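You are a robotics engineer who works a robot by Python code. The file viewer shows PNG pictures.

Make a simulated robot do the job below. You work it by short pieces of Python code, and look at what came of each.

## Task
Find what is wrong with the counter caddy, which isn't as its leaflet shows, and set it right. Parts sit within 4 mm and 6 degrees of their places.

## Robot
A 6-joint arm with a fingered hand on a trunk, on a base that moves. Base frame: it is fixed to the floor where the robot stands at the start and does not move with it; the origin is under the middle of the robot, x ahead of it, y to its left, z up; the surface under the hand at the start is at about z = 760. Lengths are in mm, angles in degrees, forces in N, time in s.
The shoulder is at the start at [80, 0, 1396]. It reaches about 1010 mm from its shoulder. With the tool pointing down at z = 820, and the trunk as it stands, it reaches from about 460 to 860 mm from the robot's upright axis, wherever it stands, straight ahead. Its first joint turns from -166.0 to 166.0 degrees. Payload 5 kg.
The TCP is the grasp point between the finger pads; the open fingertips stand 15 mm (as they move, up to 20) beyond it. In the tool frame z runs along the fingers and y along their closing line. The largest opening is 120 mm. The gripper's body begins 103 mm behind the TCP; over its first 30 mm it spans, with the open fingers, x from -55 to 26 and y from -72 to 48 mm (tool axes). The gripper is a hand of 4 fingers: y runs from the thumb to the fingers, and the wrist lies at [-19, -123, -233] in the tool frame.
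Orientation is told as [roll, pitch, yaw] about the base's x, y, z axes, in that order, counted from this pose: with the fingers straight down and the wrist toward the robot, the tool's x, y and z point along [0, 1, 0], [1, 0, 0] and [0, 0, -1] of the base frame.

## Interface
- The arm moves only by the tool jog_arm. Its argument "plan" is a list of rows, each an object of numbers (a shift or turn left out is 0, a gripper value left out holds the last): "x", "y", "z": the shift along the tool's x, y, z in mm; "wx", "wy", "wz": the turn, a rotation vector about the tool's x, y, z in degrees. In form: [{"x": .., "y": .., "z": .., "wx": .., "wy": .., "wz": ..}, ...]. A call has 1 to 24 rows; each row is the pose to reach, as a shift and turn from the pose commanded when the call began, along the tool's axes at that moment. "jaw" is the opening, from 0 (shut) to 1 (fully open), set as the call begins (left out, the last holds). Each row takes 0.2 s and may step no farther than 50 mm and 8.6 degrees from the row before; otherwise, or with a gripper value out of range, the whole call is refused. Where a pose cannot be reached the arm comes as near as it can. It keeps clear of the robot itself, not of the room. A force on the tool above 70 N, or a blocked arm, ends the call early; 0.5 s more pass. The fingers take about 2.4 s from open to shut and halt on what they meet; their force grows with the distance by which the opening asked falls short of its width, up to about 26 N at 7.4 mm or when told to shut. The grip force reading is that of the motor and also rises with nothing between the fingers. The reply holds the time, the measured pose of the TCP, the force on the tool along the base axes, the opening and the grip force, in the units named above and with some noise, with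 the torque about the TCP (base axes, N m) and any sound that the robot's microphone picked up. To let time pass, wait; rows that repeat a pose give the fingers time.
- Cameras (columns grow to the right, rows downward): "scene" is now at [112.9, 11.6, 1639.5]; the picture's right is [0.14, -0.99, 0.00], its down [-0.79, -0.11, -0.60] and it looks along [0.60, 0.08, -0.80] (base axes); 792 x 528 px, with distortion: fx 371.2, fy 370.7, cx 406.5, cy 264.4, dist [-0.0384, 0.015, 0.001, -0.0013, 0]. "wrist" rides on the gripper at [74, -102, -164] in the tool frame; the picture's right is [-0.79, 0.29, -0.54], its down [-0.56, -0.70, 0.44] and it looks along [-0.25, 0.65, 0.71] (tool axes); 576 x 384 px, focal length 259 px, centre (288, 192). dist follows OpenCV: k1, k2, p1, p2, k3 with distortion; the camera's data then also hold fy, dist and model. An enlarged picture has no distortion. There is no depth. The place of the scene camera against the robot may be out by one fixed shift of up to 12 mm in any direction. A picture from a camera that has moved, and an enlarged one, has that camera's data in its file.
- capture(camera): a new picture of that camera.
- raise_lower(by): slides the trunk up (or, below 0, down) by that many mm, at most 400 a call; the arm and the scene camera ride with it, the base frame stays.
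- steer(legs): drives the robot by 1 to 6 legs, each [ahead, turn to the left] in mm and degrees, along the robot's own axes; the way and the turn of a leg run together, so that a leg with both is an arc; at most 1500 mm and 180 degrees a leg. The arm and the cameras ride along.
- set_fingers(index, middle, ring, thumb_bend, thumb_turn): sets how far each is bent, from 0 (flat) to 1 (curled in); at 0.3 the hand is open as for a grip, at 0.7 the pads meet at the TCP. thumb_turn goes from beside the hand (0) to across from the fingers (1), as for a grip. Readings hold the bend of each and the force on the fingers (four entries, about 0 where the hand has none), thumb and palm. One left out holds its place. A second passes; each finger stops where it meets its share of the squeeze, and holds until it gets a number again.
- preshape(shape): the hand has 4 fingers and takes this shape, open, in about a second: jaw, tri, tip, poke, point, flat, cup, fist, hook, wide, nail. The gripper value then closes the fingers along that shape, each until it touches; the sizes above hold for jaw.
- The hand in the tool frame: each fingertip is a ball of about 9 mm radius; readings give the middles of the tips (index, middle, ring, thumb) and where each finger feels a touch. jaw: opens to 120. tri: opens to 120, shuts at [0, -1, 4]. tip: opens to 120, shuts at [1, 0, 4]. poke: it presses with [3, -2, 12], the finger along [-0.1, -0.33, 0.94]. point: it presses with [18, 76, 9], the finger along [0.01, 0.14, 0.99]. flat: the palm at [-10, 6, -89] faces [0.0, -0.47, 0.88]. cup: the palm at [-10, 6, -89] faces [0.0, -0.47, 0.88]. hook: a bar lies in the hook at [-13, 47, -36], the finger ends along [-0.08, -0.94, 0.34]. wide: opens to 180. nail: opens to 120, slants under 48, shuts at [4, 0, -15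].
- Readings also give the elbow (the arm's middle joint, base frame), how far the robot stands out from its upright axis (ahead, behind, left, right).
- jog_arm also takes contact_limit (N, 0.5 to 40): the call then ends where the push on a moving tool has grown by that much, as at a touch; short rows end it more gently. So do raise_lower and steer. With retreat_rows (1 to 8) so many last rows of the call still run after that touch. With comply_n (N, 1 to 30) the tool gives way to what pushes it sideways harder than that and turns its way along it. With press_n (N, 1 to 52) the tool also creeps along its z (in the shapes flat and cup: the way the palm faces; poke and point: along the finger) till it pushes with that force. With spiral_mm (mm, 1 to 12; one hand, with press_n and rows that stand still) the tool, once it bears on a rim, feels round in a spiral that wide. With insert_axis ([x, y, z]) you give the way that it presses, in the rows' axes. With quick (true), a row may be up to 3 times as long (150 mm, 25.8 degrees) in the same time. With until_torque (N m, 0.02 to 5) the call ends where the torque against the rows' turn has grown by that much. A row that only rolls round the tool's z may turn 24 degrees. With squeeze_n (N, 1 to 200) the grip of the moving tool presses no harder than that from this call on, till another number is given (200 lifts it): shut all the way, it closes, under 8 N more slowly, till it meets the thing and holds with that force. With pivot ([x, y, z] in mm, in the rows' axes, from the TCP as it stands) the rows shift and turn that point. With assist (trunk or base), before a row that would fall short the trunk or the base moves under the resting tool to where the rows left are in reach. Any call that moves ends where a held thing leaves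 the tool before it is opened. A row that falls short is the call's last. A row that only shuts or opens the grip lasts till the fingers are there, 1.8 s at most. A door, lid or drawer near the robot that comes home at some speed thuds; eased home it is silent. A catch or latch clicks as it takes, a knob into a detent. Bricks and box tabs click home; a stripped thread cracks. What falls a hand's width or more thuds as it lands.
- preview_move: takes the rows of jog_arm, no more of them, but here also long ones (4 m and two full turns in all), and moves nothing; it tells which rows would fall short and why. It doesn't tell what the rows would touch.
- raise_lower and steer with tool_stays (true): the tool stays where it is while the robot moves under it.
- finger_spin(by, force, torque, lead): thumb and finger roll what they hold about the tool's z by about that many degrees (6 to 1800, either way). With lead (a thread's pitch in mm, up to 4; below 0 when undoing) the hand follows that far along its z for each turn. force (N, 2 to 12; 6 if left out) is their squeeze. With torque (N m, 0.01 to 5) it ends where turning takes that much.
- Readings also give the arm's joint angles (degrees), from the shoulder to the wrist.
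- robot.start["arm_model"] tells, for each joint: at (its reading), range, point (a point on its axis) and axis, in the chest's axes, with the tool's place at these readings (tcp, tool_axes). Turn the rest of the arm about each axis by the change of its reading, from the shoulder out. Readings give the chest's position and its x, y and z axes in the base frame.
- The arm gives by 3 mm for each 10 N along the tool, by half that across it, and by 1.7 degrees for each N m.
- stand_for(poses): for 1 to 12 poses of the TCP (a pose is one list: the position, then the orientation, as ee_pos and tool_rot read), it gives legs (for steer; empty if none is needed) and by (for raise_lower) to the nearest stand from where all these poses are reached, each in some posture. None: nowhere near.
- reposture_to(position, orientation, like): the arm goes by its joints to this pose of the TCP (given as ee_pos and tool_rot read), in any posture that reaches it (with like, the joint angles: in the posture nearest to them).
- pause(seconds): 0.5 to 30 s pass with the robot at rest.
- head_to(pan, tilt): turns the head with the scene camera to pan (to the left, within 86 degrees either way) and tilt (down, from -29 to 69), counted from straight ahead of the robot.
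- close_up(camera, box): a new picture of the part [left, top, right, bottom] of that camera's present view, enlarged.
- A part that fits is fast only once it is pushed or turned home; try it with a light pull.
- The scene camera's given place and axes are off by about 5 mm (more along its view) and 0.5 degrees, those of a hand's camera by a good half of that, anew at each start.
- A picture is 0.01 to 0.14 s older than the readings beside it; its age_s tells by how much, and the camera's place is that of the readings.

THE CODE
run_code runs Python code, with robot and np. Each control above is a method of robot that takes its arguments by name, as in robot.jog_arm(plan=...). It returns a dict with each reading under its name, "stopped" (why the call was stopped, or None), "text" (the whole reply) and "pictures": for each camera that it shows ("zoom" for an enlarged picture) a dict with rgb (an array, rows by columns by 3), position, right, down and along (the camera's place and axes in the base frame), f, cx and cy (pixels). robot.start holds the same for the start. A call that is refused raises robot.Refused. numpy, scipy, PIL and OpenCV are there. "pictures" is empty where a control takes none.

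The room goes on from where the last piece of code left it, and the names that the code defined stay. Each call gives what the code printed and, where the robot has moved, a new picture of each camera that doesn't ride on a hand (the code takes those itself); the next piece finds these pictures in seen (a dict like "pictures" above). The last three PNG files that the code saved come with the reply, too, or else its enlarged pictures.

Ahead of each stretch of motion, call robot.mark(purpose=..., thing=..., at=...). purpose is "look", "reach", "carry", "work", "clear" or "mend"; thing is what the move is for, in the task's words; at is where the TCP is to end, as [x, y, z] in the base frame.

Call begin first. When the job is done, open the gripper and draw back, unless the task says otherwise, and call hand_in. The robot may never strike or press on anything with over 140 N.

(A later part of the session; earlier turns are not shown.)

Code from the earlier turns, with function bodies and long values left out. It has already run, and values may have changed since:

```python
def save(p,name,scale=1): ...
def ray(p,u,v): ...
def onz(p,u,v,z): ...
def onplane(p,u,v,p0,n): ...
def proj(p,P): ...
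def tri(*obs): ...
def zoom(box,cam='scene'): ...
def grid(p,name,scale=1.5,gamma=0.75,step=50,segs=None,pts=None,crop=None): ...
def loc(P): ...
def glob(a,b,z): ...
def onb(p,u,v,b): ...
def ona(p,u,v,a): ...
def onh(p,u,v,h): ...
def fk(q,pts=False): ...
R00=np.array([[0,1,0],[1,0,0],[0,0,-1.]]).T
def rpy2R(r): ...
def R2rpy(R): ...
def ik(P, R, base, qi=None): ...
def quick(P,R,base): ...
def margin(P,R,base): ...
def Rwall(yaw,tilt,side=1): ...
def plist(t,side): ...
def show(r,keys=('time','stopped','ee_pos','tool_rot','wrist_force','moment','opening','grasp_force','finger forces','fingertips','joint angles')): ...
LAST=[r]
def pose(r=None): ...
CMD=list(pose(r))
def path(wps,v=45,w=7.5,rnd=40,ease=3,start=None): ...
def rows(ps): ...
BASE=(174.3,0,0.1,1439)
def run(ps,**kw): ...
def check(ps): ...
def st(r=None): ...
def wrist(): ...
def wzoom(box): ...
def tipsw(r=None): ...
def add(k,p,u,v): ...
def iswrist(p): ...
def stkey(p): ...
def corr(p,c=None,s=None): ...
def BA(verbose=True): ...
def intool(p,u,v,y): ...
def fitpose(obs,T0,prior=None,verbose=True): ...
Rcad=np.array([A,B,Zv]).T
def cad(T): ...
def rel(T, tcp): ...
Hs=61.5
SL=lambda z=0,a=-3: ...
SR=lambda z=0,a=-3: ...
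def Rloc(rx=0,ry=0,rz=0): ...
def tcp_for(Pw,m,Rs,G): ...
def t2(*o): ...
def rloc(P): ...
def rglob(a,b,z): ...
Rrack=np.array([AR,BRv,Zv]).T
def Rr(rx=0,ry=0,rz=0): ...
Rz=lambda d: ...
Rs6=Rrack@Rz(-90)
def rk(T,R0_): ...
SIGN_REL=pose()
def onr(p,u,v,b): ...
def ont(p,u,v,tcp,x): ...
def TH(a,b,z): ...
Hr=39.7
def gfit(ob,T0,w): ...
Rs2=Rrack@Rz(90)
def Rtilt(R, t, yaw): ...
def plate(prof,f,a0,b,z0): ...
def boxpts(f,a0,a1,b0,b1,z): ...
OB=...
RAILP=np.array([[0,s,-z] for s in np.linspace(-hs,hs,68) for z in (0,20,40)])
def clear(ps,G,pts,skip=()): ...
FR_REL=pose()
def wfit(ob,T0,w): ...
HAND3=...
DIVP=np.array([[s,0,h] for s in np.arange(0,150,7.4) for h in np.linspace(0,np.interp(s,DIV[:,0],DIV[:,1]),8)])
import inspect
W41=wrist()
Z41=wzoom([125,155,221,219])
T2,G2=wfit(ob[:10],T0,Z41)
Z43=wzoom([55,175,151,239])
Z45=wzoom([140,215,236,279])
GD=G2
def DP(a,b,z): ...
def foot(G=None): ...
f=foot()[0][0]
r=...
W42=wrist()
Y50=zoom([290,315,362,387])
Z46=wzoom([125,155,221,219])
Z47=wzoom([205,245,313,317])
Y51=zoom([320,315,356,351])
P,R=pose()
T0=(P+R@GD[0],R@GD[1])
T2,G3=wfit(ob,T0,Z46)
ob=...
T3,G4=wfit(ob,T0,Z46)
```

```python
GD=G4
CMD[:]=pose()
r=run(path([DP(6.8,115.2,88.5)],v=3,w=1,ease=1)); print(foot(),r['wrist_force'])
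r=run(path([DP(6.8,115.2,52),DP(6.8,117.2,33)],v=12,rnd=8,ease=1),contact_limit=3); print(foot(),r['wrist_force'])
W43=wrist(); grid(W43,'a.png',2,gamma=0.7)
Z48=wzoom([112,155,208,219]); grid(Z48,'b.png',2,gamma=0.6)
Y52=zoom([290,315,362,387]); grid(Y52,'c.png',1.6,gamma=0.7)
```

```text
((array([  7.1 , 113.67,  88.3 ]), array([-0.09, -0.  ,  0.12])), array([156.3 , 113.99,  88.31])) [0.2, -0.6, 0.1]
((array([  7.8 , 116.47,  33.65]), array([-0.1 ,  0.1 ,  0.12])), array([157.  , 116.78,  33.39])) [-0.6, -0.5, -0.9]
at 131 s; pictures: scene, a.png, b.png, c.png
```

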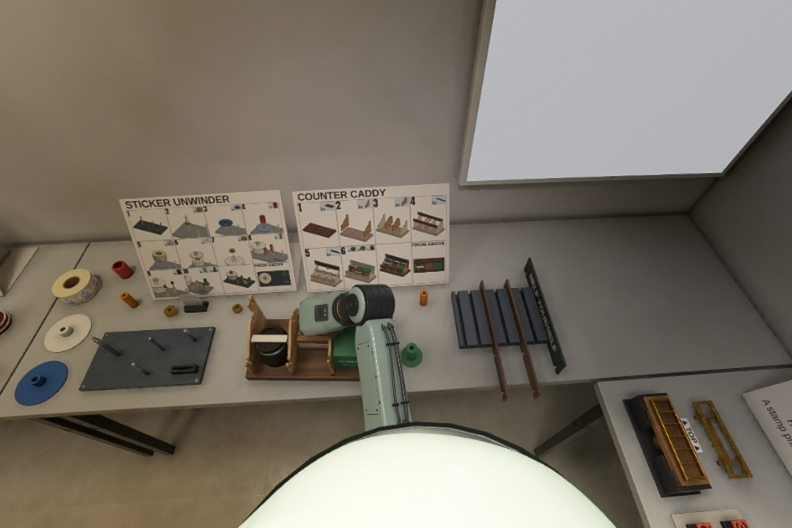

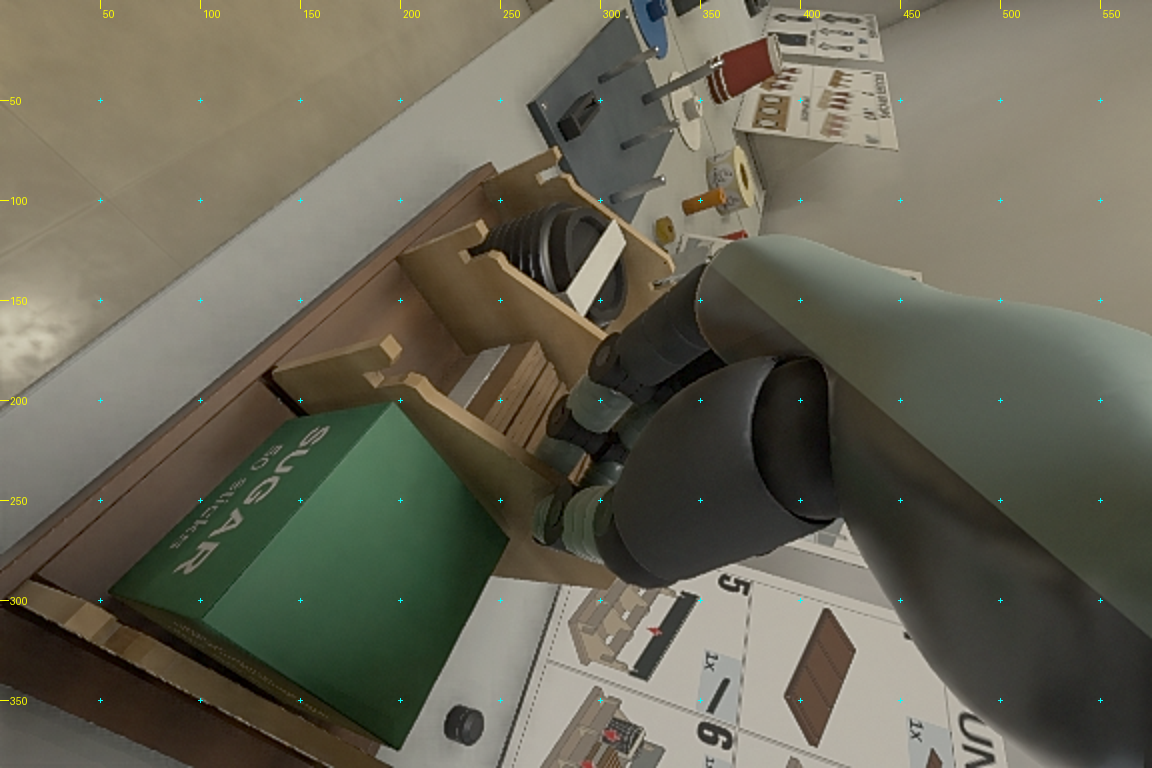

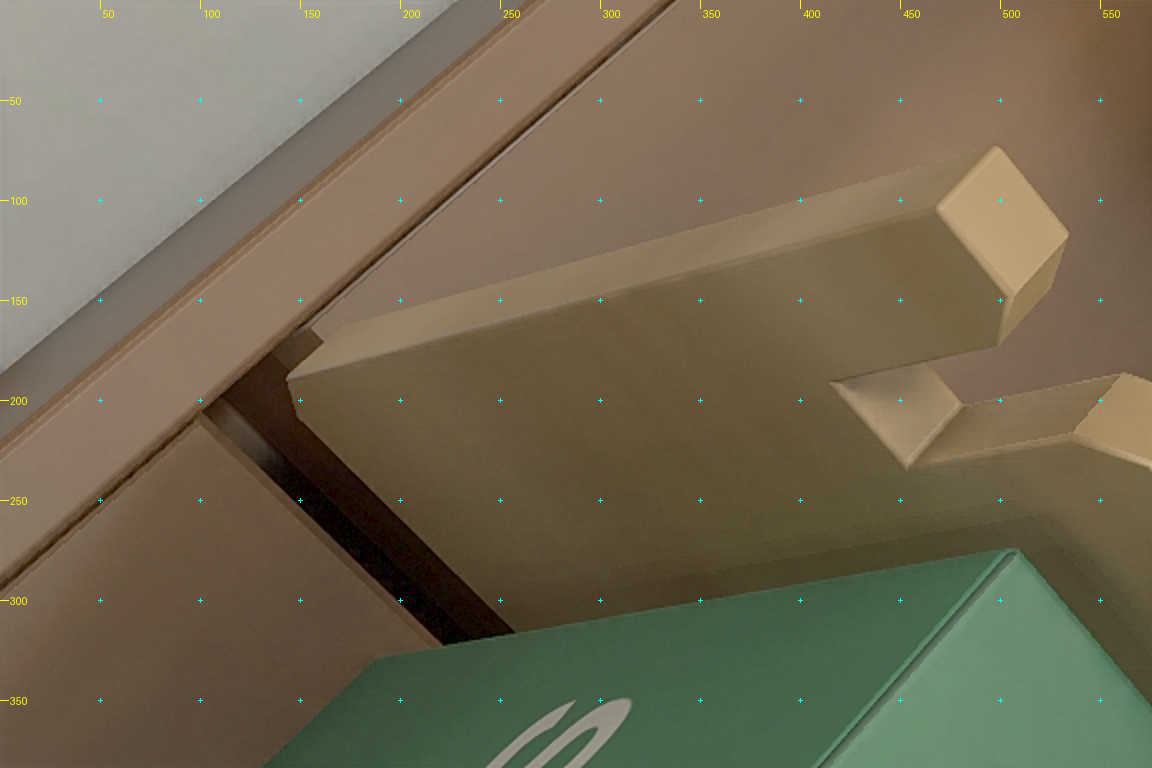

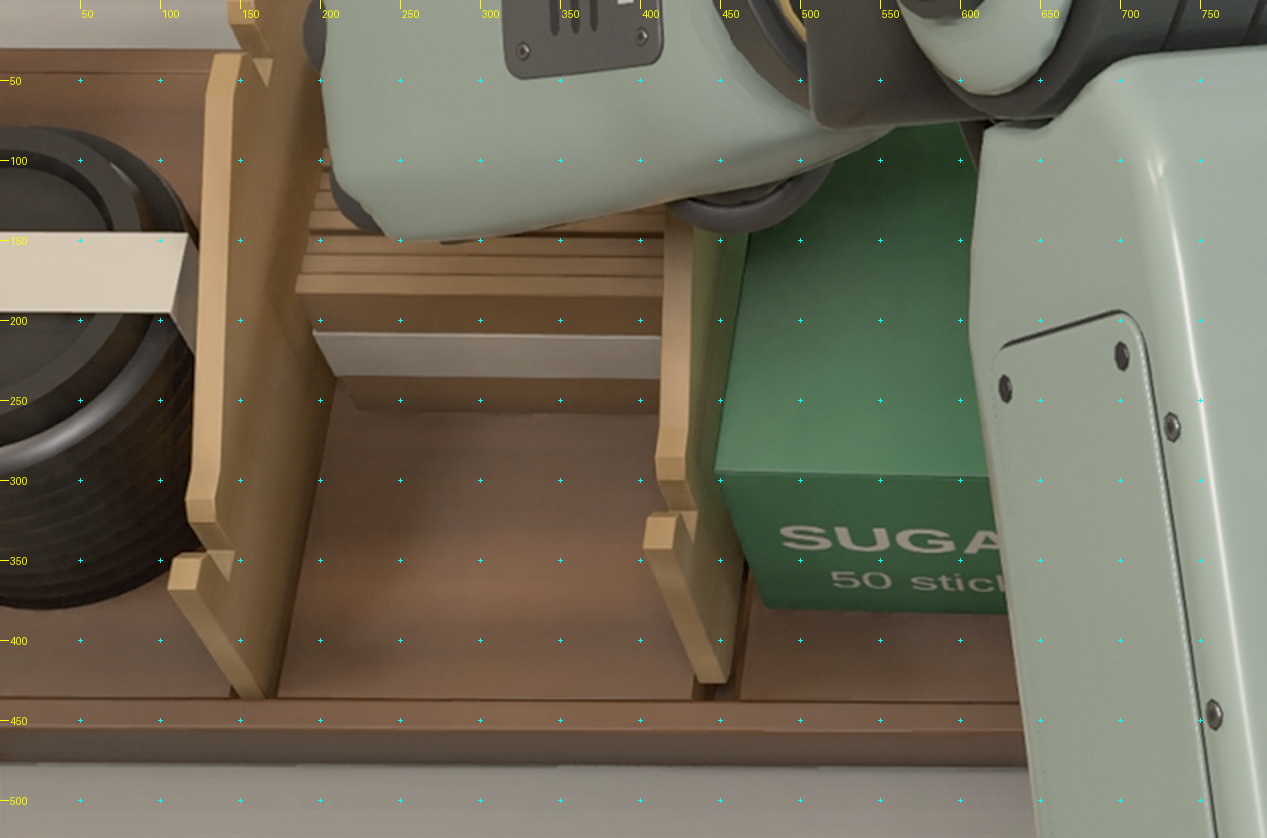

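```python
c=corr(Z48)
for u,v in [(154,163),(98.5,208.5),(215,323)]: print('mouth',onh(c,u,v,23.5))
Z49=wzoom([220,252,316,316]); grid(Z49,'a.png',2,gamma=0.7)
ob=[(Z48,467.5,104,(0,-3,73.8)),(Z48,498.5,73,(0,3,73.8)),(Z48,143.5,189.5,(0,-3,3)),(Z48,148.5,208,(3,-3,0)),
(Z48,414,190.5,(9.1,-3,53.8)),(Z48,453.5,233.5,(16.3,-3,53.8)),
(Y52,402,341.5,(0,3,73.8)),(Y52,421,342.5,(0,-3,73.8)),(Y52,436,426,(0,3,3)),(Y52,454,427,(0,-3,3))]
P,R=pose()
T0=(P+R@GD[0],R@GD[1])
for m,u,v in [((0,-3,73.8),467.5,104),((0,-3,3),143.5,189.5)]: print(proj(c,np.array([T0[0]+T0[1]@np.array(m)])),u,v)
print(proj(corr(Z49),np.array([T0[0]+T0[1]@np.array((149.2,-3,89.5))])))
c=corr(Y52)
print('scene mouth',onh(c,432.5,437,23.5),onh(c,462,437.5,23.5))
```

```text
mouth [  7.35 124.78  23.5 ]
mouth [  7.06 114.39  23.5 ]
mouth [ 29.82 114.25  23.5 ]
[[459.21 118.27]] 467.5 104
[[143.53 204.1 ]] 143.5 189.5
[[503.96 268.56]]
scene mouth [  6.99 123.32  23.5 ] [  6.9  113.12  23.5 ]
at 131 s; pictures: a.png
```

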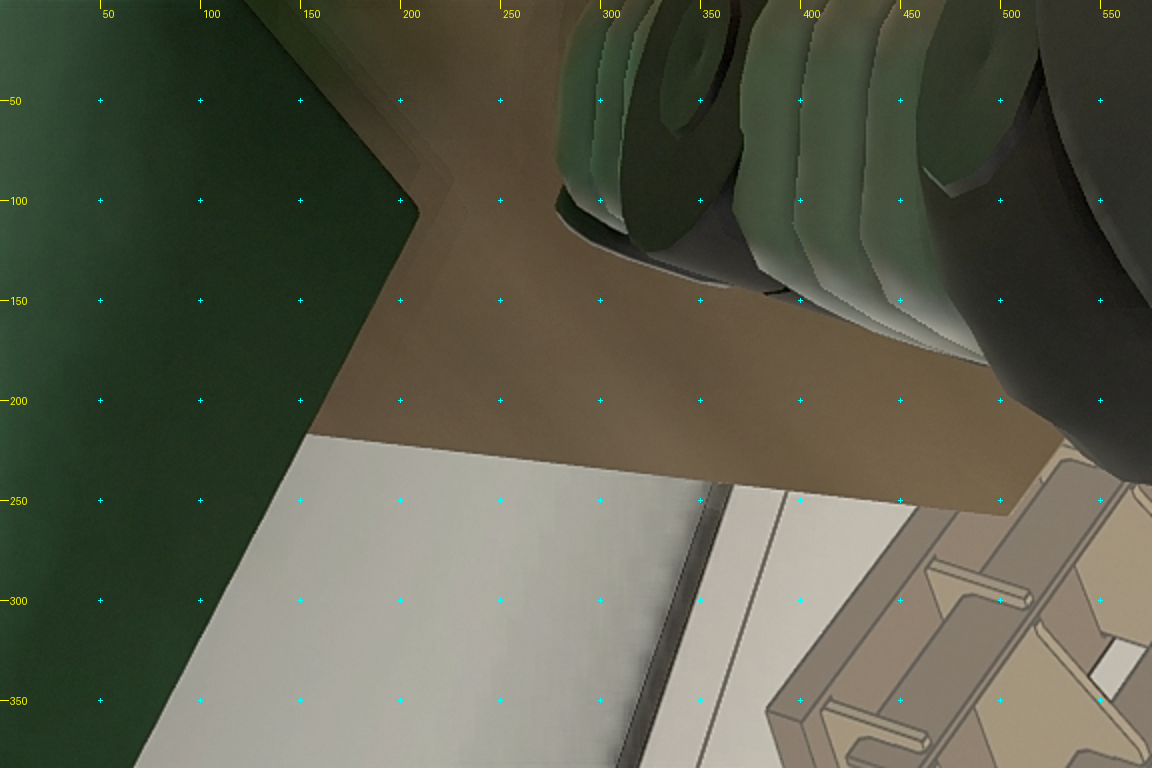

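```python
obw=ob[:6]+[(Z49,504,258,(149.2,-3,89.5))]
T2,G5=wfit(obw,T0,Z48); print(cad(T2))
for m in [(0,0,0),(149.2,0,0),(0,0,73.8),(100,0,113.5)]: print(m,loc(T2[0]+T2[1]@np.array(m)))
T3,G6=wfit(obw+ob[6:],T0,Z48); print(cad(T3))
for m in [(0,0,0),(149.2,0,0),(0,0,73.8),(100,0,113.5)]: print(m,loc(T3[0]+T3[1]@np.array(m)))
def camtool(p):
    P,R=p['tcp'];return R.T@(np.array(p['position'])-P)
for p in (Z41,Z46,Z48,W41,W42,W43): print(camtool(p))
rr=robot.capture(camera='wrist');print(rr['text'])
```

```text
res [0.11 0.17 0.05 0.07 0.08 0.19 0.02]
in hand [121.02   7.94  54.84] [-0.58 -0.5   3.42]
(array([  5.92, 117.11,  35.51]), array([-0.18,  0.83,  0.33]))
(0, 0, 0) [  5.92 117.11  35.51]
(149.2, 0, 0) [155.1  117.97  33.35]
(0, 0, 73.8) [  6.99 117.34 109.3 ]
(100, 0, 113.5) [107.55 118.04 147.55]
res [0.14 0.12 0.19 0.11 0.15 0.26 0.11 0.64 0.92 0.59 0.94]
in hand [121.1    7.67  54.33] [-0.73 -0.42  3.35]
(array([  5.65, 116.84,  35.95]), array([-0.09,  0.91,  0.46]))
(0, 0, 0) [  5.65 116.84  35.95]
(149.2, 0, 0) [154.82 118.03  33.56]
(0, 0, 73.8) [  6.82 116.95 109.74]
(100, 0, 113.5) [107.44 117.81 147.83]
[  73.18 -101.83 -162.7 ]
[  74.24 -103.53 -163.12]
[  73.8  -102.52 -164.08]
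[  73.18 -101.83 -162.7 ]
[  74.24 -103.53 -163.12]
[  73.8  -102.52 -164.08]
taken
at 131 s; pictures: none, as the robot has not moved
```

```python
GD=rel(T2,tuple(CMD))
r=run(path([DP(7.2,119.0,29),DP(7.2,119.3,20),DP(7.2,119.4,9.5)],v=[4,5,5],w=1,rnd=2,ease=1),contact_limit=3.5); print(foot(G5),r['wrist_force'],r['moment'])
W44=wrist(); grid(W44,'a.png',2,gamma=0.7)
Z50=wzoom([112,155,208,219]); grid(Z50,'b.png',2,gamma=0.6)
Y53=zoom([290,315,362,387]); grid(Y53,'c.png',1.6,gamma=0.7)
```

```text
STOPPED stopped in row 6: the force on the tool changed by as much as was asked; the commanded pose now lies on the row's line, as far along as the tool got
((array([  6.71, 118.78,  22.05]), array([ 0.07,  0.04, -0.04])), array([155.91, 118.68,  21.94])) [0.5, 0.1, -1.6] [0.01, 0.01, 0.02]
at 133 s; pictures: scene, a.png, b.png, c.png
```

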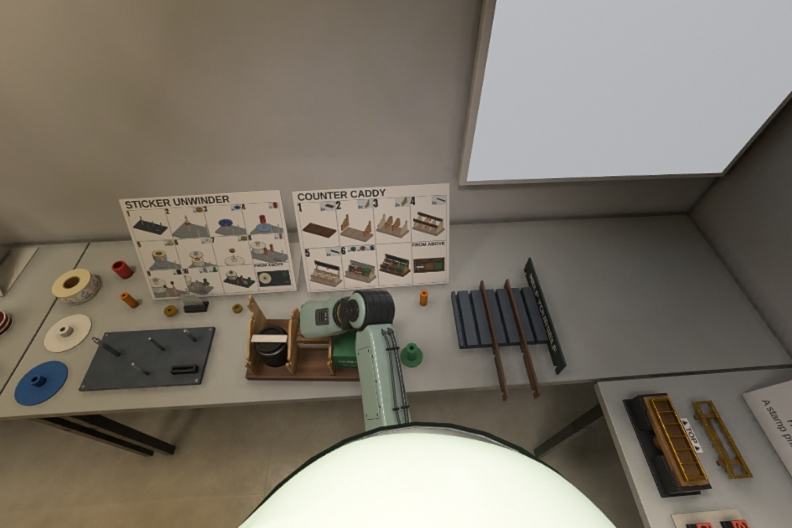

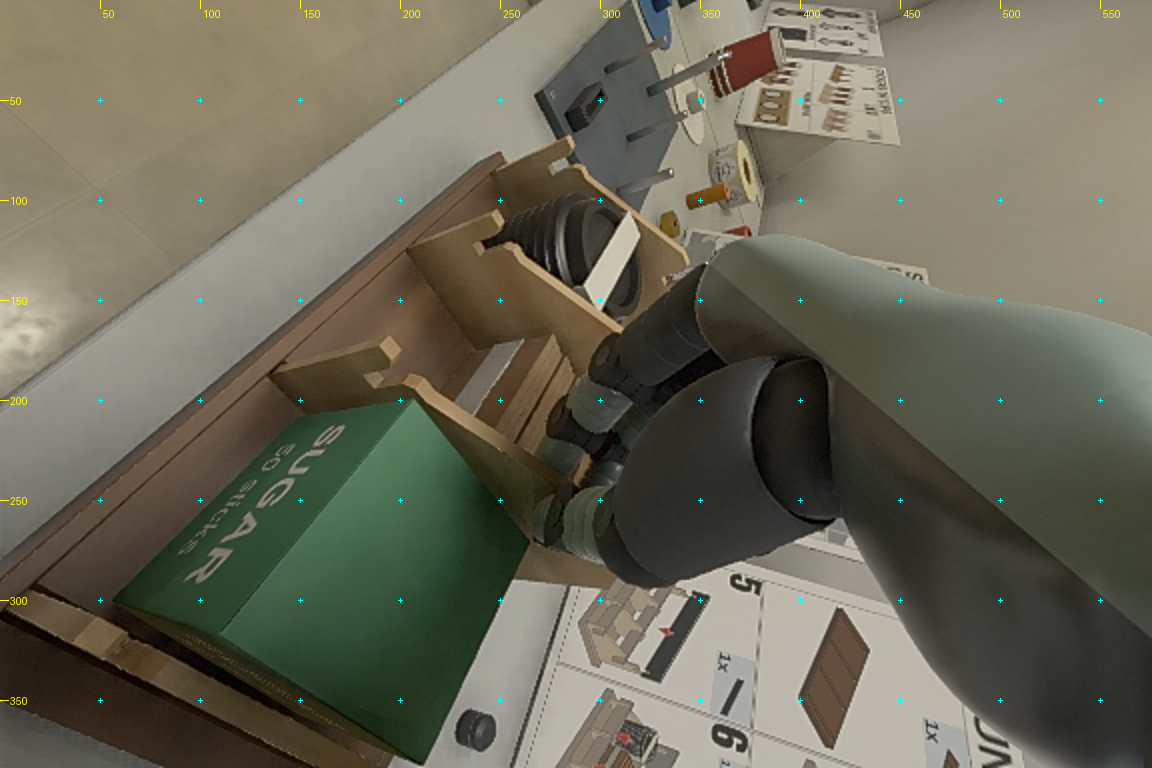

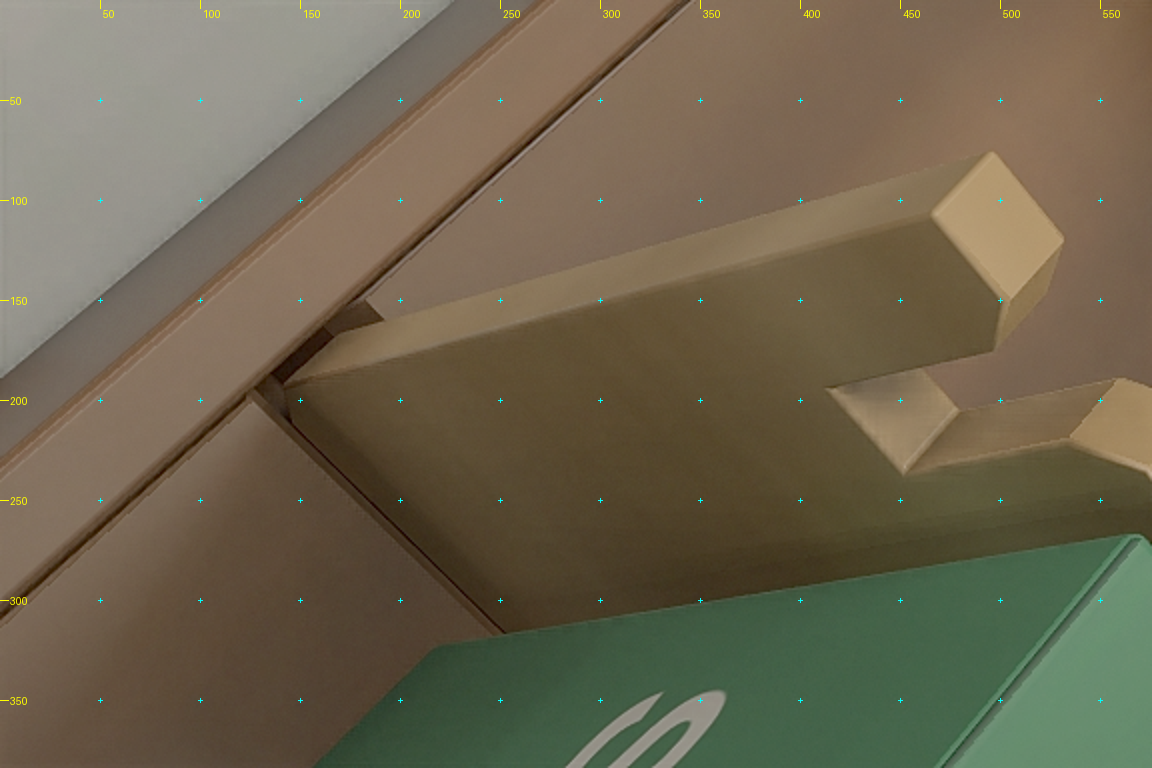

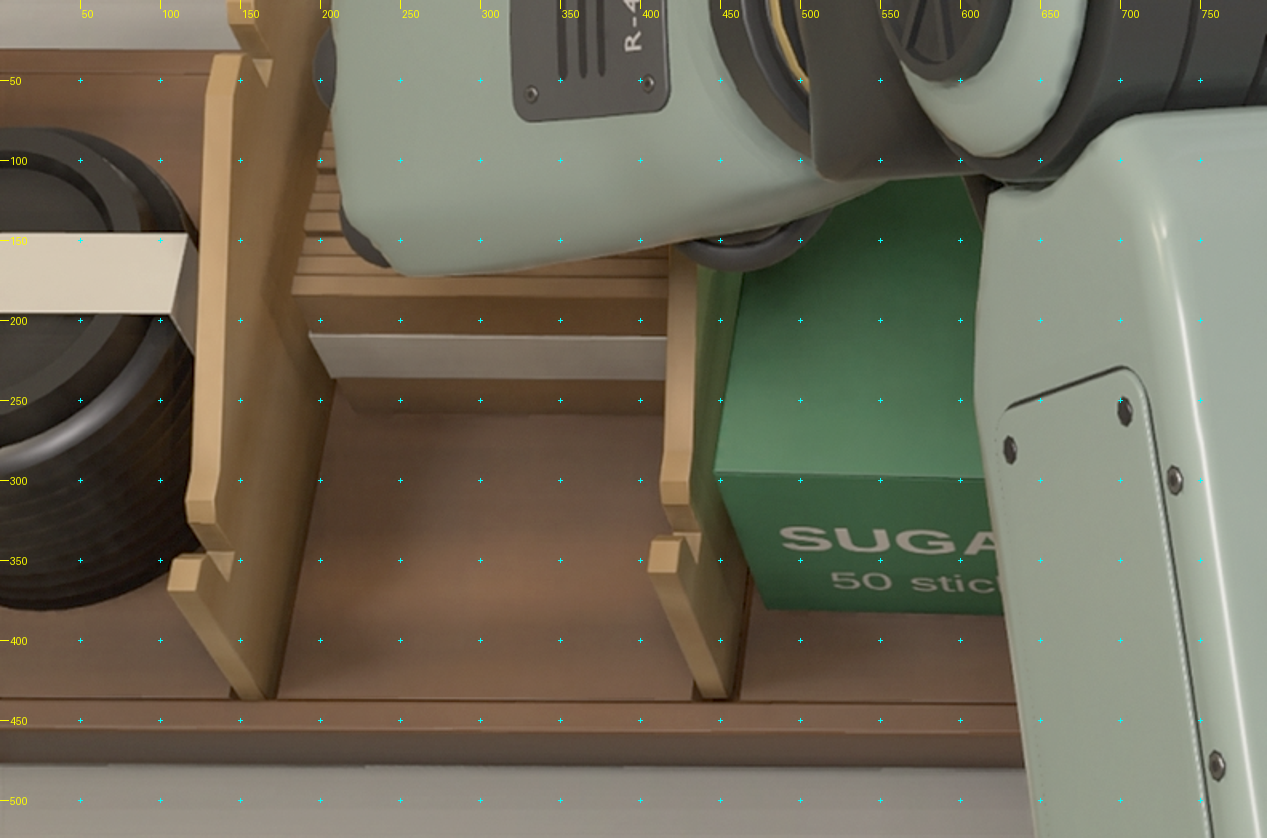

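```python
c=corr(Z50)
for u,v in [(183,149),(124,198)]: print('mouth',onh(c,u,v,23.5))
print('foot',onb(c,143.5,193,116.3))
CMD[:]=pose(); GD=G5
r=run(path([DP(6.7,119.1,9.0)],v=4,w=1,ease=1),contact_limit=5); print(foot(G5),r['wrist_force'],r['moment'])
W45=wrist(); grid(W45,'a.png',2,gamma=0.7)
Z51=wzoom([112,155,208,219]); grid(Z51,'b.png',2,gamma=0.6)
Y54=zoom([290,315,362,387]); grid(Y54,'c.png',1.6,gamma=0.7)
```

```text
mouth [  7.15 124.9   23.5 ]
mouth [  6.77 114.17  23.5 ]
foot [  7.85 116.3   24.01]
((array([  7.54, 120.08,  11.41]), array([ 0.17, -0.05, -0.03])), array([156.74, 120.  ,  11.54])) [-0.1, 0.0, 3.6] [-0.03, -0.01, 0.0]
at 134 s; pictures: scene, a.png, b.png, c.png
```

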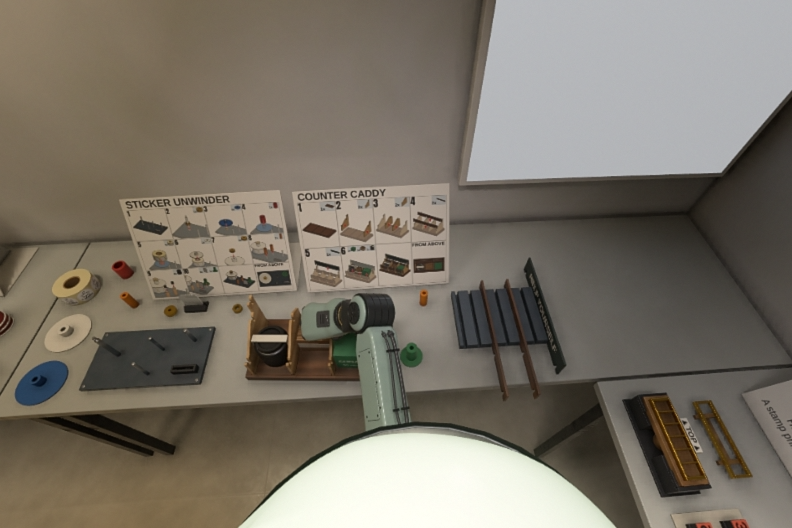

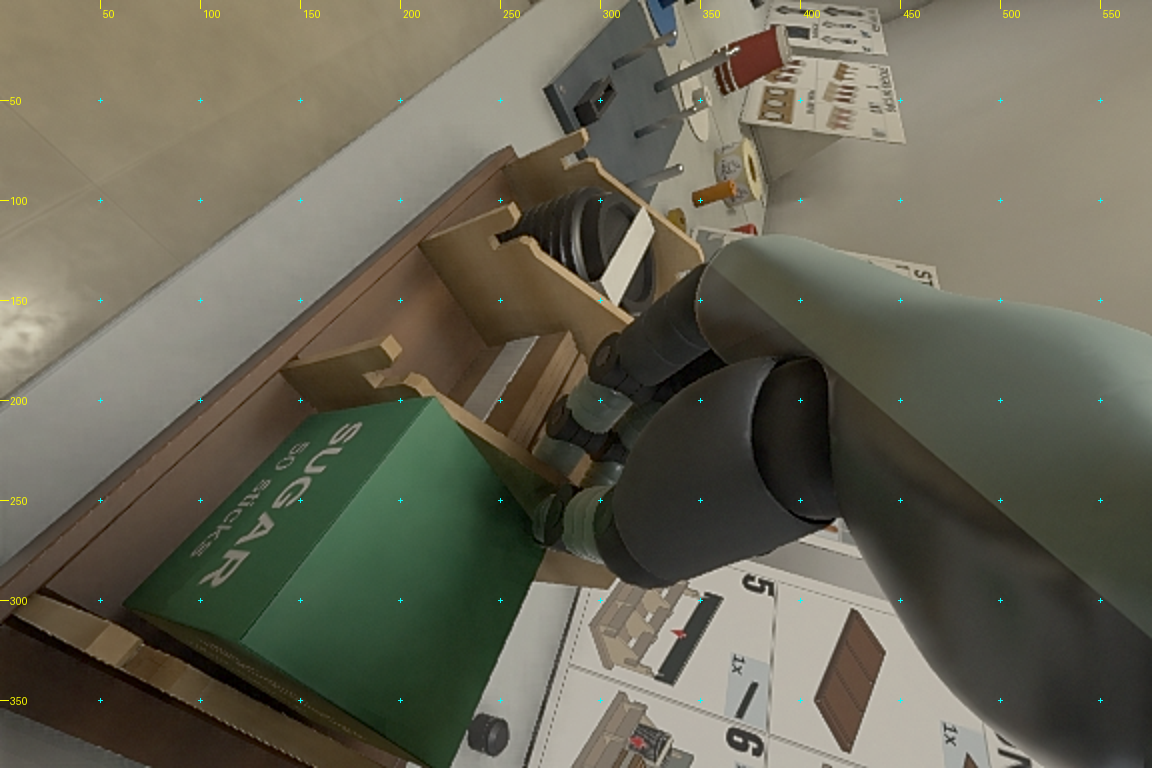

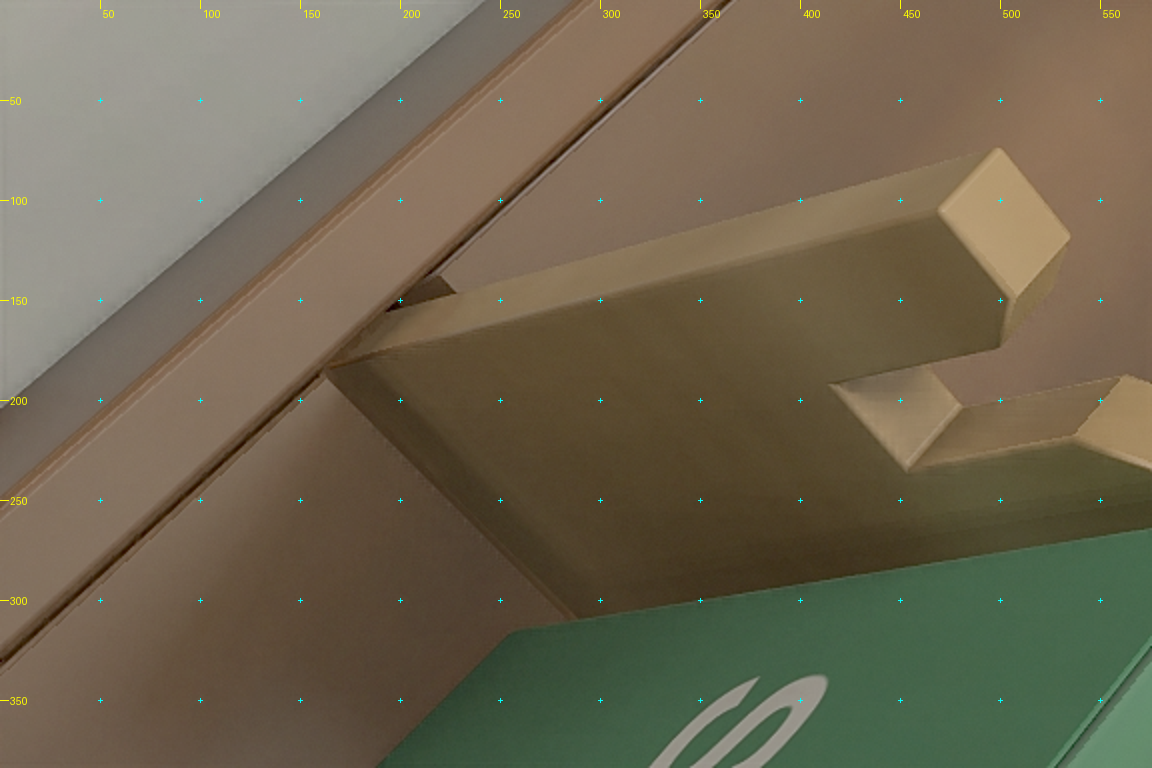

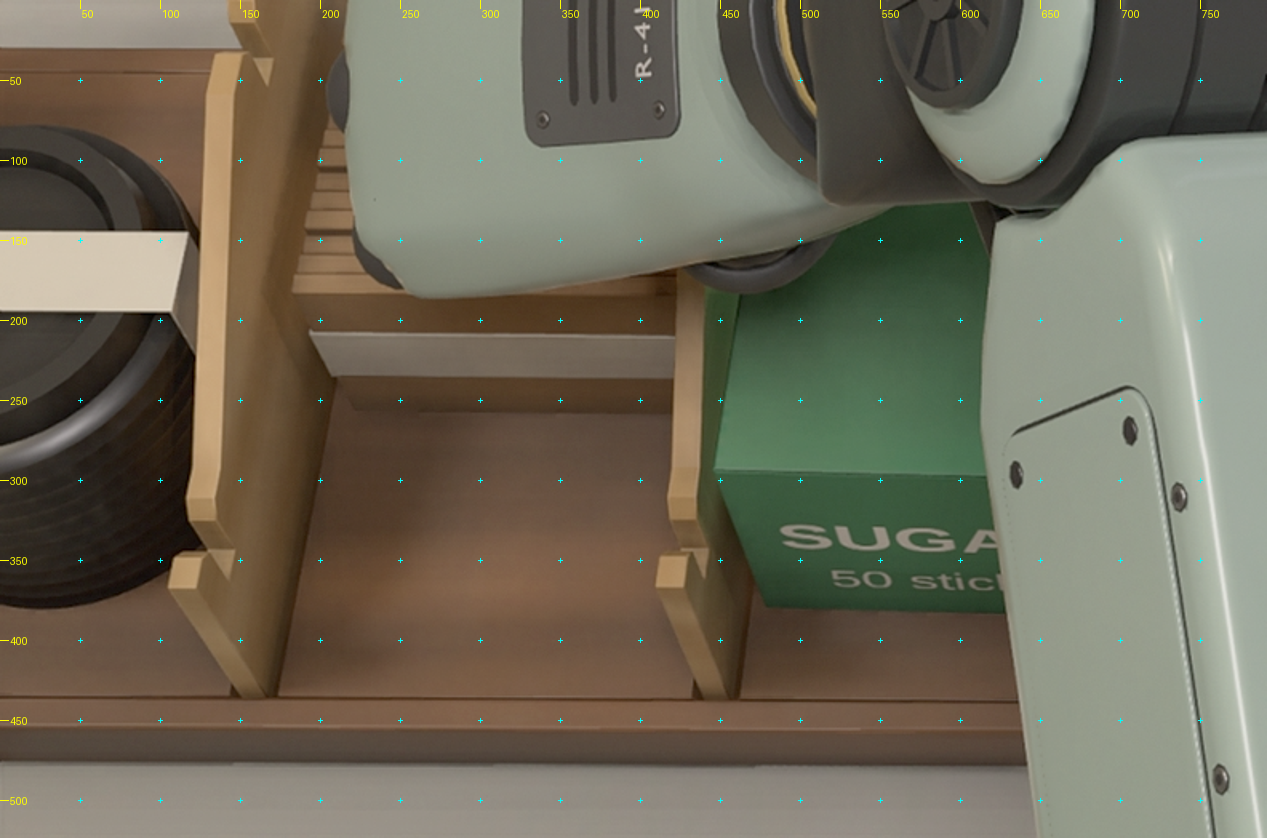

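```python
Y55=zoom([440,250,600,410]); grid(Y55,'a.png',1.6,gamma=0.7)
Y56=zoom([485,350,565,404]); grid(Y56,'b.png',1.5,gamma=0.7)
Y57=zoom([465,252,555,312]); grid(Y57,'c.png',1.5,gamma=0.7)
print(FR_REL[0],R2rpy(FR_REL[1]),rloc(FR_REL[0]))
print(SIGN_REL[0],R2rpy(SIGN_REL[1]),rloc(SIGN_REL[0]))
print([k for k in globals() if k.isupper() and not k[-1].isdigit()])
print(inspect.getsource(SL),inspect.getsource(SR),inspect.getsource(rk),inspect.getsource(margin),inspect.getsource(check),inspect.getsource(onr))
print(R00)
```

```text
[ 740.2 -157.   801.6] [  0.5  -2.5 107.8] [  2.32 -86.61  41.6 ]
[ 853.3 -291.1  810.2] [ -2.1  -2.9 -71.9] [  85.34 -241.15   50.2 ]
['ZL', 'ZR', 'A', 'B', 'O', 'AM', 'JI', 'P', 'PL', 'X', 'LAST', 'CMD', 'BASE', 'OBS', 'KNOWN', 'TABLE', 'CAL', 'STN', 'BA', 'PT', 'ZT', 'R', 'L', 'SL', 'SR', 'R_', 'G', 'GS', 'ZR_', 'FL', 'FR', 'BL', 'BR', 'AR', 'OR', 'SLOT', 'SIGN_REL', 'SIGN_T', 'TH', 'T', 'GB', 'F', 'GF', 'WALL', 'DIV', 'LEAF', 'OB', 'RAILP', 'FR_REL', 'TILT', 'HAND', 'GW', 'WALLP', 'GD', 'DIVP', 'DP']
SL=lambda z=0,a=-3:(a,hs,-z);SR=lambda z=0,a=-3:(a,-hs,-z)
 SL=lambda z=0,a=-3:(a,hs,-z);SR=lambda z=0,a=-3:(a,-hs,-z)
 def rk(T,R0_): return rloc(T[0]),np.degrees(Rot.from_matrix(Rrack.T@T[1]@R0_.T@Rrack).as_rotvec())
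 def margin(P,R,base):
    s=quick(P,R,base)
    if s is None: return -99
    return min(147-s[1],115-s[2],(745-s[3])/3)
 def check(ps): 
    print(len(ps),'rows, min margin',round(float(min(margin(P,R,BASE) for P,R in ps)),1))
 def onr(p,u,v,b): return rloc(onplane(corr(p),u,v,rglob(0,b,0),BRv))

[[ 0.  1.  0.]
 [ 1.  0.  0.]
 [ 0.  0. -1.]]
at 134 s; pictures: a.png, b.png, c.png
```

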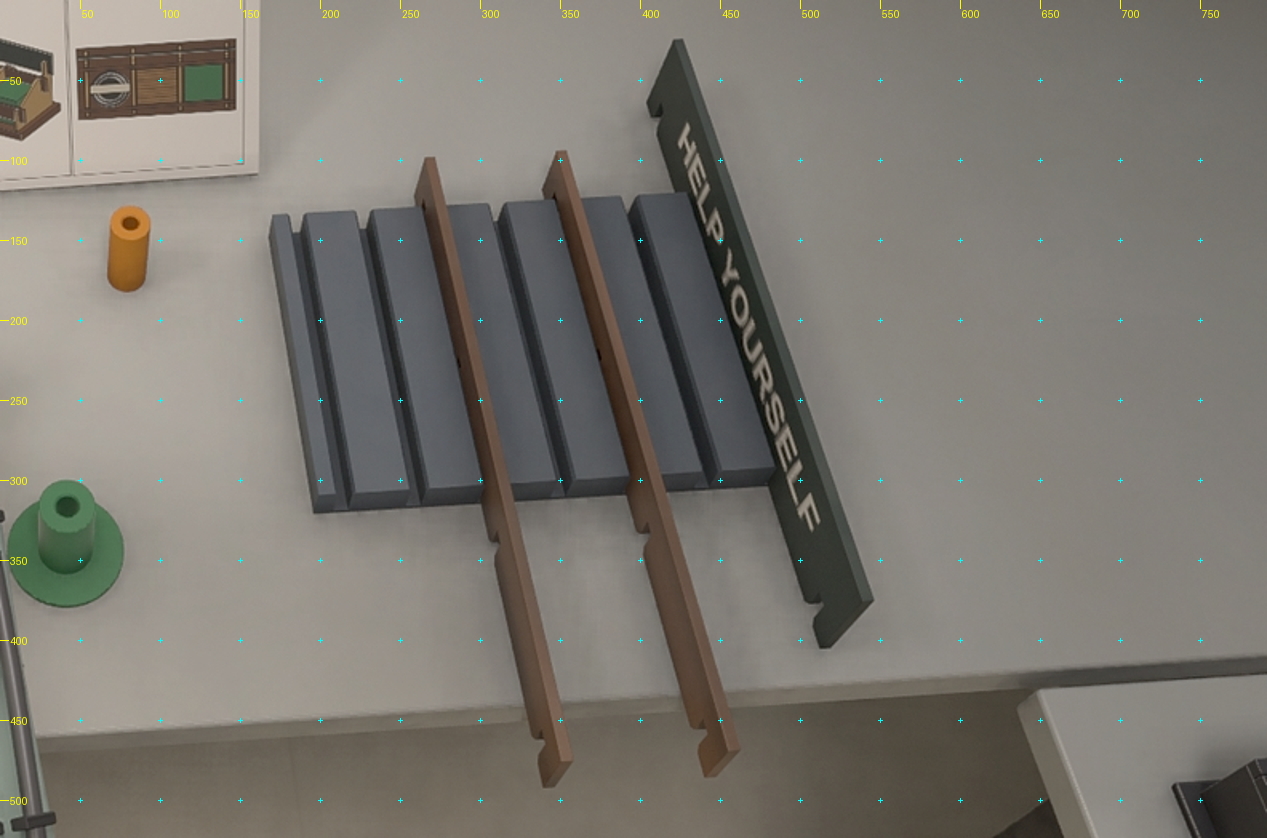

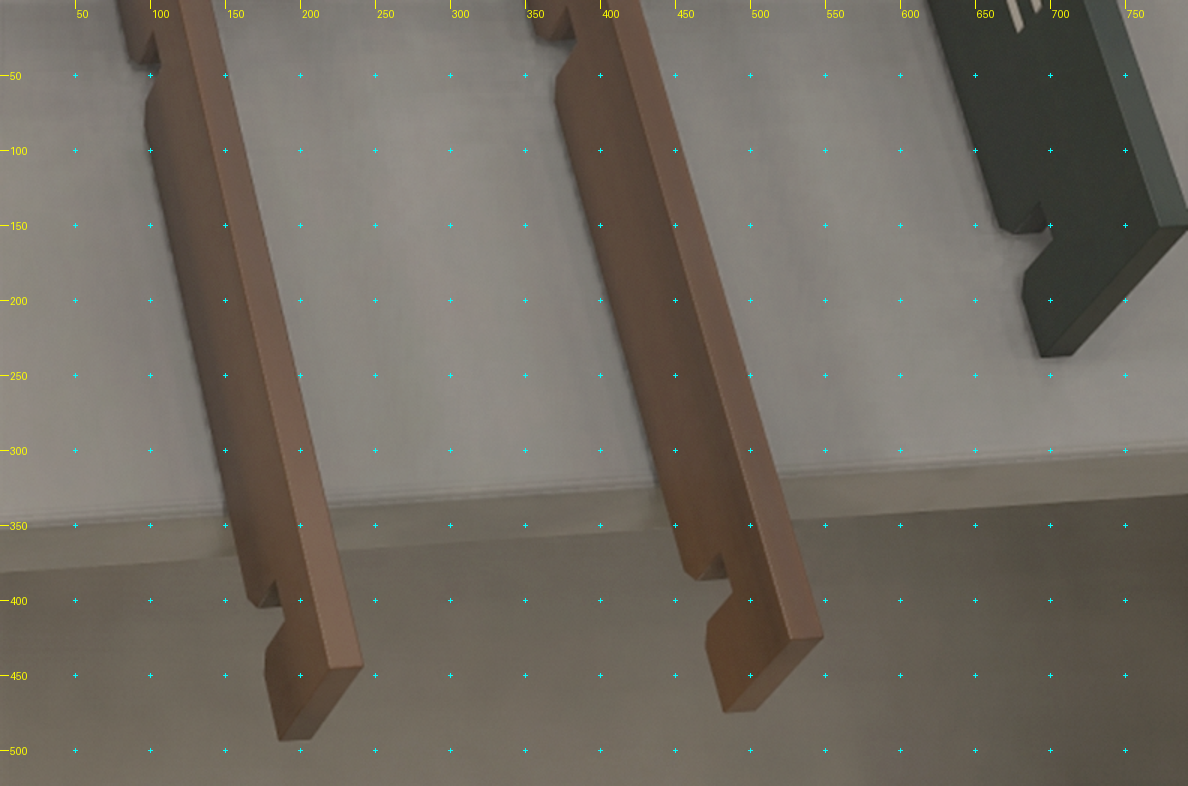

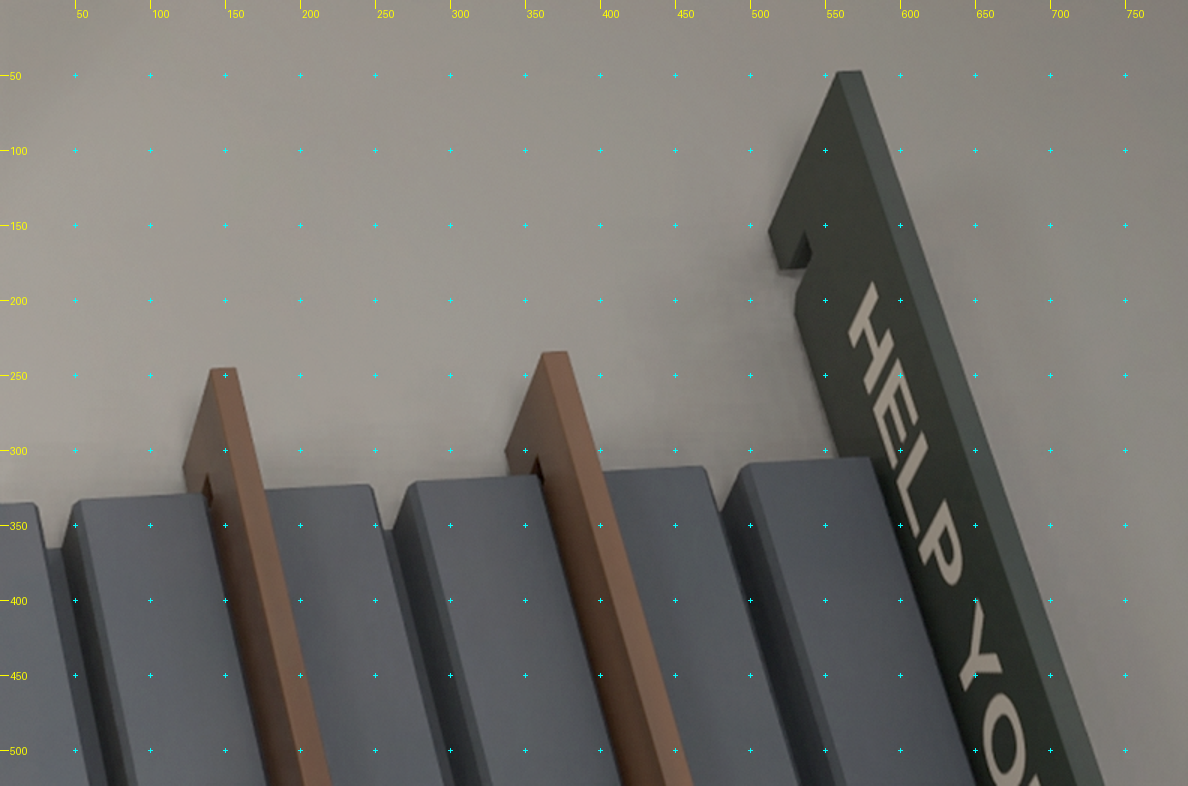

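```python
def rackprior(b):
    def pr(P,R):
        n=Rrack.T@R@np.array([1.,0,0]); l=Rrack.T@R@np.array([0,1.,0])
        return [l[2]*167/1.0]
    return pr
obF=[(Y56,220,444.7,SL(0,3)),(Y56,242,443.3,SL(0,-3)),(Y56,186,494,SL(Hr,3)),(Y56,206.7,492.7,SL(Hr,-3)),(Y57,140.7,246,SR(0,3)),(Y57,157.3,245.3,SR(0,-3)),(Y57,122,311.3,SR(Hr,3))]
TF=fitpose(obF,(rglob(23.9,-90,44.5),Rs2),prior=lambda P,R:[(rloc(P)[2]-45)/.5,R[2,1]*300]);print(rk(TF,Rs2))
obB=[(Y56,527.3,426,SR(0,-3)),(Y56,549.3,424.7,SR(0,3)),(Y56,482.7,474.7,SR(Hr,-3)),(Y56,503.3,473.3,SR(Hr,3)),(Y57,361.3,234.7,SL(0,-3)),(Y57,378,234,SL(0,3)),(Y57,336.7,300,SL(Hr,-3))]
TB=fitpose(obB,(rglob(21.4,-165.7,44.5),Rs6),prior=lambda P,R:[(rloc(P)[2]-45)/.5,R[2,1]*300]);print(rk(TB,Rs6))
obS=[(Y56,773.3,150.7,SR(0,-3)),(Y56,694,238,SR(Hs,-3)),(Y56,714.7,236.7,SR(Hs,3)),(Y57,558,47.3,SL(0,-3)),(Y57,574.7,46.7,SL(0,3)),(Y57,512,154,SL(Hs,-3))]
TS=fitpose(obS,(rglob(78.5,-241.6,67),Rs6),prior=lambda P,R:[(rloc(P)[2]-67)/.5,R[2,1]*300]);print(rk(TS,Rs6))
for yaw in (102,105,108):
  for t in (0,5,10,15,20):
    R=Rtilt(Rz(yaw)@R00,t,11.9)
    print(yaw,t,[round(float(margin(rglob(24,-90,z),R,BASE)),1) for z in (42,80,120,160,200)])
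print(R2rpy(Rtilt(Rz(102)@R00,20,11.9)),pose()[0],loc(pose()[0]),R2rpy(pose()[1]))
```

```text
res [0.3  0.2  0.23 0.35 0.15 0.31 0.14]
(array([ 20.6 , -90.31,  44.94]), array([-0.19,  0.06, -0.17]))
res [0.27 0.16 0.24 0.35 0.08 0.28 0.18]
(array([  20.27, -166.47,   44.97]), array([-0.27,  0.01,  0.32]))
res [0.09 0.11 0.2  0.06 0.15 0.13]
(array([  77.96, -241.88,   66.98]), array([-0.1 ,  0.02, -0.12]))
102 0 [2.8, 7.5, 0.8, -4.9, -10.0]
102 5 [7.4, 7.6, 1.5, -3.9, -8.7]
102 10 [11.5, 8.2, 2.6, -2.5, -7.2]
102 15 [15.1, 9.4, 4.0, -0.9, -5.4]
102 20 [16.2, 10.8, 5.6, 0.9, -3.4]
105 0 [1.6, 7.1, 0.2, -5.7, -10.9]
105 5 [6.4, 6.9, 0.7, -4.8, -9.7]
105 10 [10.6, 7.4, 1.6, -3.6, -8.3]
105 15 [14.3, 8.5, 3.0, -2.0, -6.5]
105 20 [15.3, 9.8, 4.6, -0.2, -4.6]
108 0 [0.5, 6.7, -0.5, -6.5, -11.7]
108 5 [5.4, 6.3, -0.1, -5.7, -10.7]
108 10 [9.8, 6.7, 0.8, -4.5, -9.3]
108 15 [13.6, 7.6, 2.0, -3.0, -7.6]
108 20 [14.5, 8.9, 3.6, -1.2, -5.7]
[-20.     0.03 101.99] [677.1 249.8 875. ] [ 91.12 120.24 115.  ] [-26.7   2.1 100.6]
at 134 s; pictures: none, as the robot has not moved
```

```python
for k,v in OB.items():
    l=np.array([loc(x) for x in v]);print(k,l.min(0),l.max(0))
print(HAND3.min(0),HAND3.max(0),DIVP.min(0),DIVP.max(0),RAILP.min(0),RAILP.max(0))
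OB['div2']=np.array([glob(7,119.3,11)+Rcad@p for p in DIVP])
OB['frail']=np.array([TF[0]+TF[1]@p for p in RAILP]);OB['brail']=np.array([TB[0]+TB[1]@p for p in RAILP])
I0=(np.zeros(3),np.eye(3))
P,R=pose()
Rg=Rz(11.9+90-0.2)@R00
Pg=rglob(20.6,-90.3,43.2)
wps=[(P-R[:,2]*55+[0,0,8],R),(glob(45,-20,175),Rtilt(Rg,25,11.9)),(Pg+[-5,0,70],Rtilt(Rg,10,11.9)),(Pg+[0,0,25],Rg),(Pg,Rg)]
ps=path(wps,v=[25,45,40,25,12],rnd=[30,80,30,10],ease=2);check(ps);clear(ps,I0,HAND3)
```

```text
rwall [ 6.7 19.3 21. ] [156.7  19.3 161. ]
div3 [  6.7 218.8  21. ] [156.7 218.8 125. ]
lids [ 25. 226. 105.] [110. 311. 105.]
green [ 25.  28. 100.] [107. 110. 100.]
pack [ 70. 122.  85.] [151. 208.  85.]
spool [  55.29 -120.35   52.  ] [233.9  -61.84  57.  ]
leaf [ 228.41 -188.75   -2.07] [446.45 659.21 270.92]
sign [  18.93 -452.85   68.  ] [ 350.02 -428.24   68.  ]
brail [ -43.54 -381.28   46.  ] [ 287.54 -356.68   46.  ]
frail [ -46.19 -305.27   45.  ] [ 284.9  -280.66   45.  ]
lwall [  6.7 318.7  21. ] [156.7 318.7 161. ]
[ -45. -102. -164.] [74. 46.  5.] [0. 0. 0.] [148.   0. 114.] [   0.  -167.5  -40. ] [  0.  167.5   0. ]
19 rows, min margin 1.1
{'rwall': (58, 6), 'div3': (64, 0), 'lids': (71, 0), 'green': (11, 0), 'pack': (19, 0), 'spool': (89, 9), 'leaf': (184, 18), 'sign': (114, 18), 'brail': (52, 18), 'frail': (16, 17), 'lwall': (157, 0), 'div2': (16, 0)} lowest 798
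at 134 s; pictures: none, as the robot has not moved
```

```python
robot.mark(purpose='clear',thing='divider',at=list(wps[0][0]))
r=run([tuple(CMD)],jaw=0.11);print(r['opening'],r['grasp_force'],r['wrist_force'],r['finger_forces'] if 'finger_forces' in r else '')
CMD[:]=pose()
robot.mark(purpose='reach',thing='front rail',at=list(Pg))
ps=path(wps[:-1],v=[25,45,40,25],rnd=[30,80,30],ease=2)
r=run(ps,jaw=0.2);print(rloc(pose()[0]),R2rpy(pose()[1]),r['wrist_force'],r['fingertips'])
W46=wrist(); grid(W46,'a.png',2,gamma=0.7)
Y58=zoom([240,285,400,391]); grid(Y58,'b.png',1.5,gamma=0.7)
```

```text
15.0 0.0 [-0.9, -0.8, -0.3] 
[ 20.19 -91.5   66.3 ] [ -0.    0.1 102. ] [0.3, -0.1, -0.2] [[10.8, 21.1, 4.2], [-10.9, 21.1, 3.9], [-33.1, -7.8, -65.4], [0.1, -22.2, 2.9]]
at 140 s; pictures: scene, a.png, b.png
```

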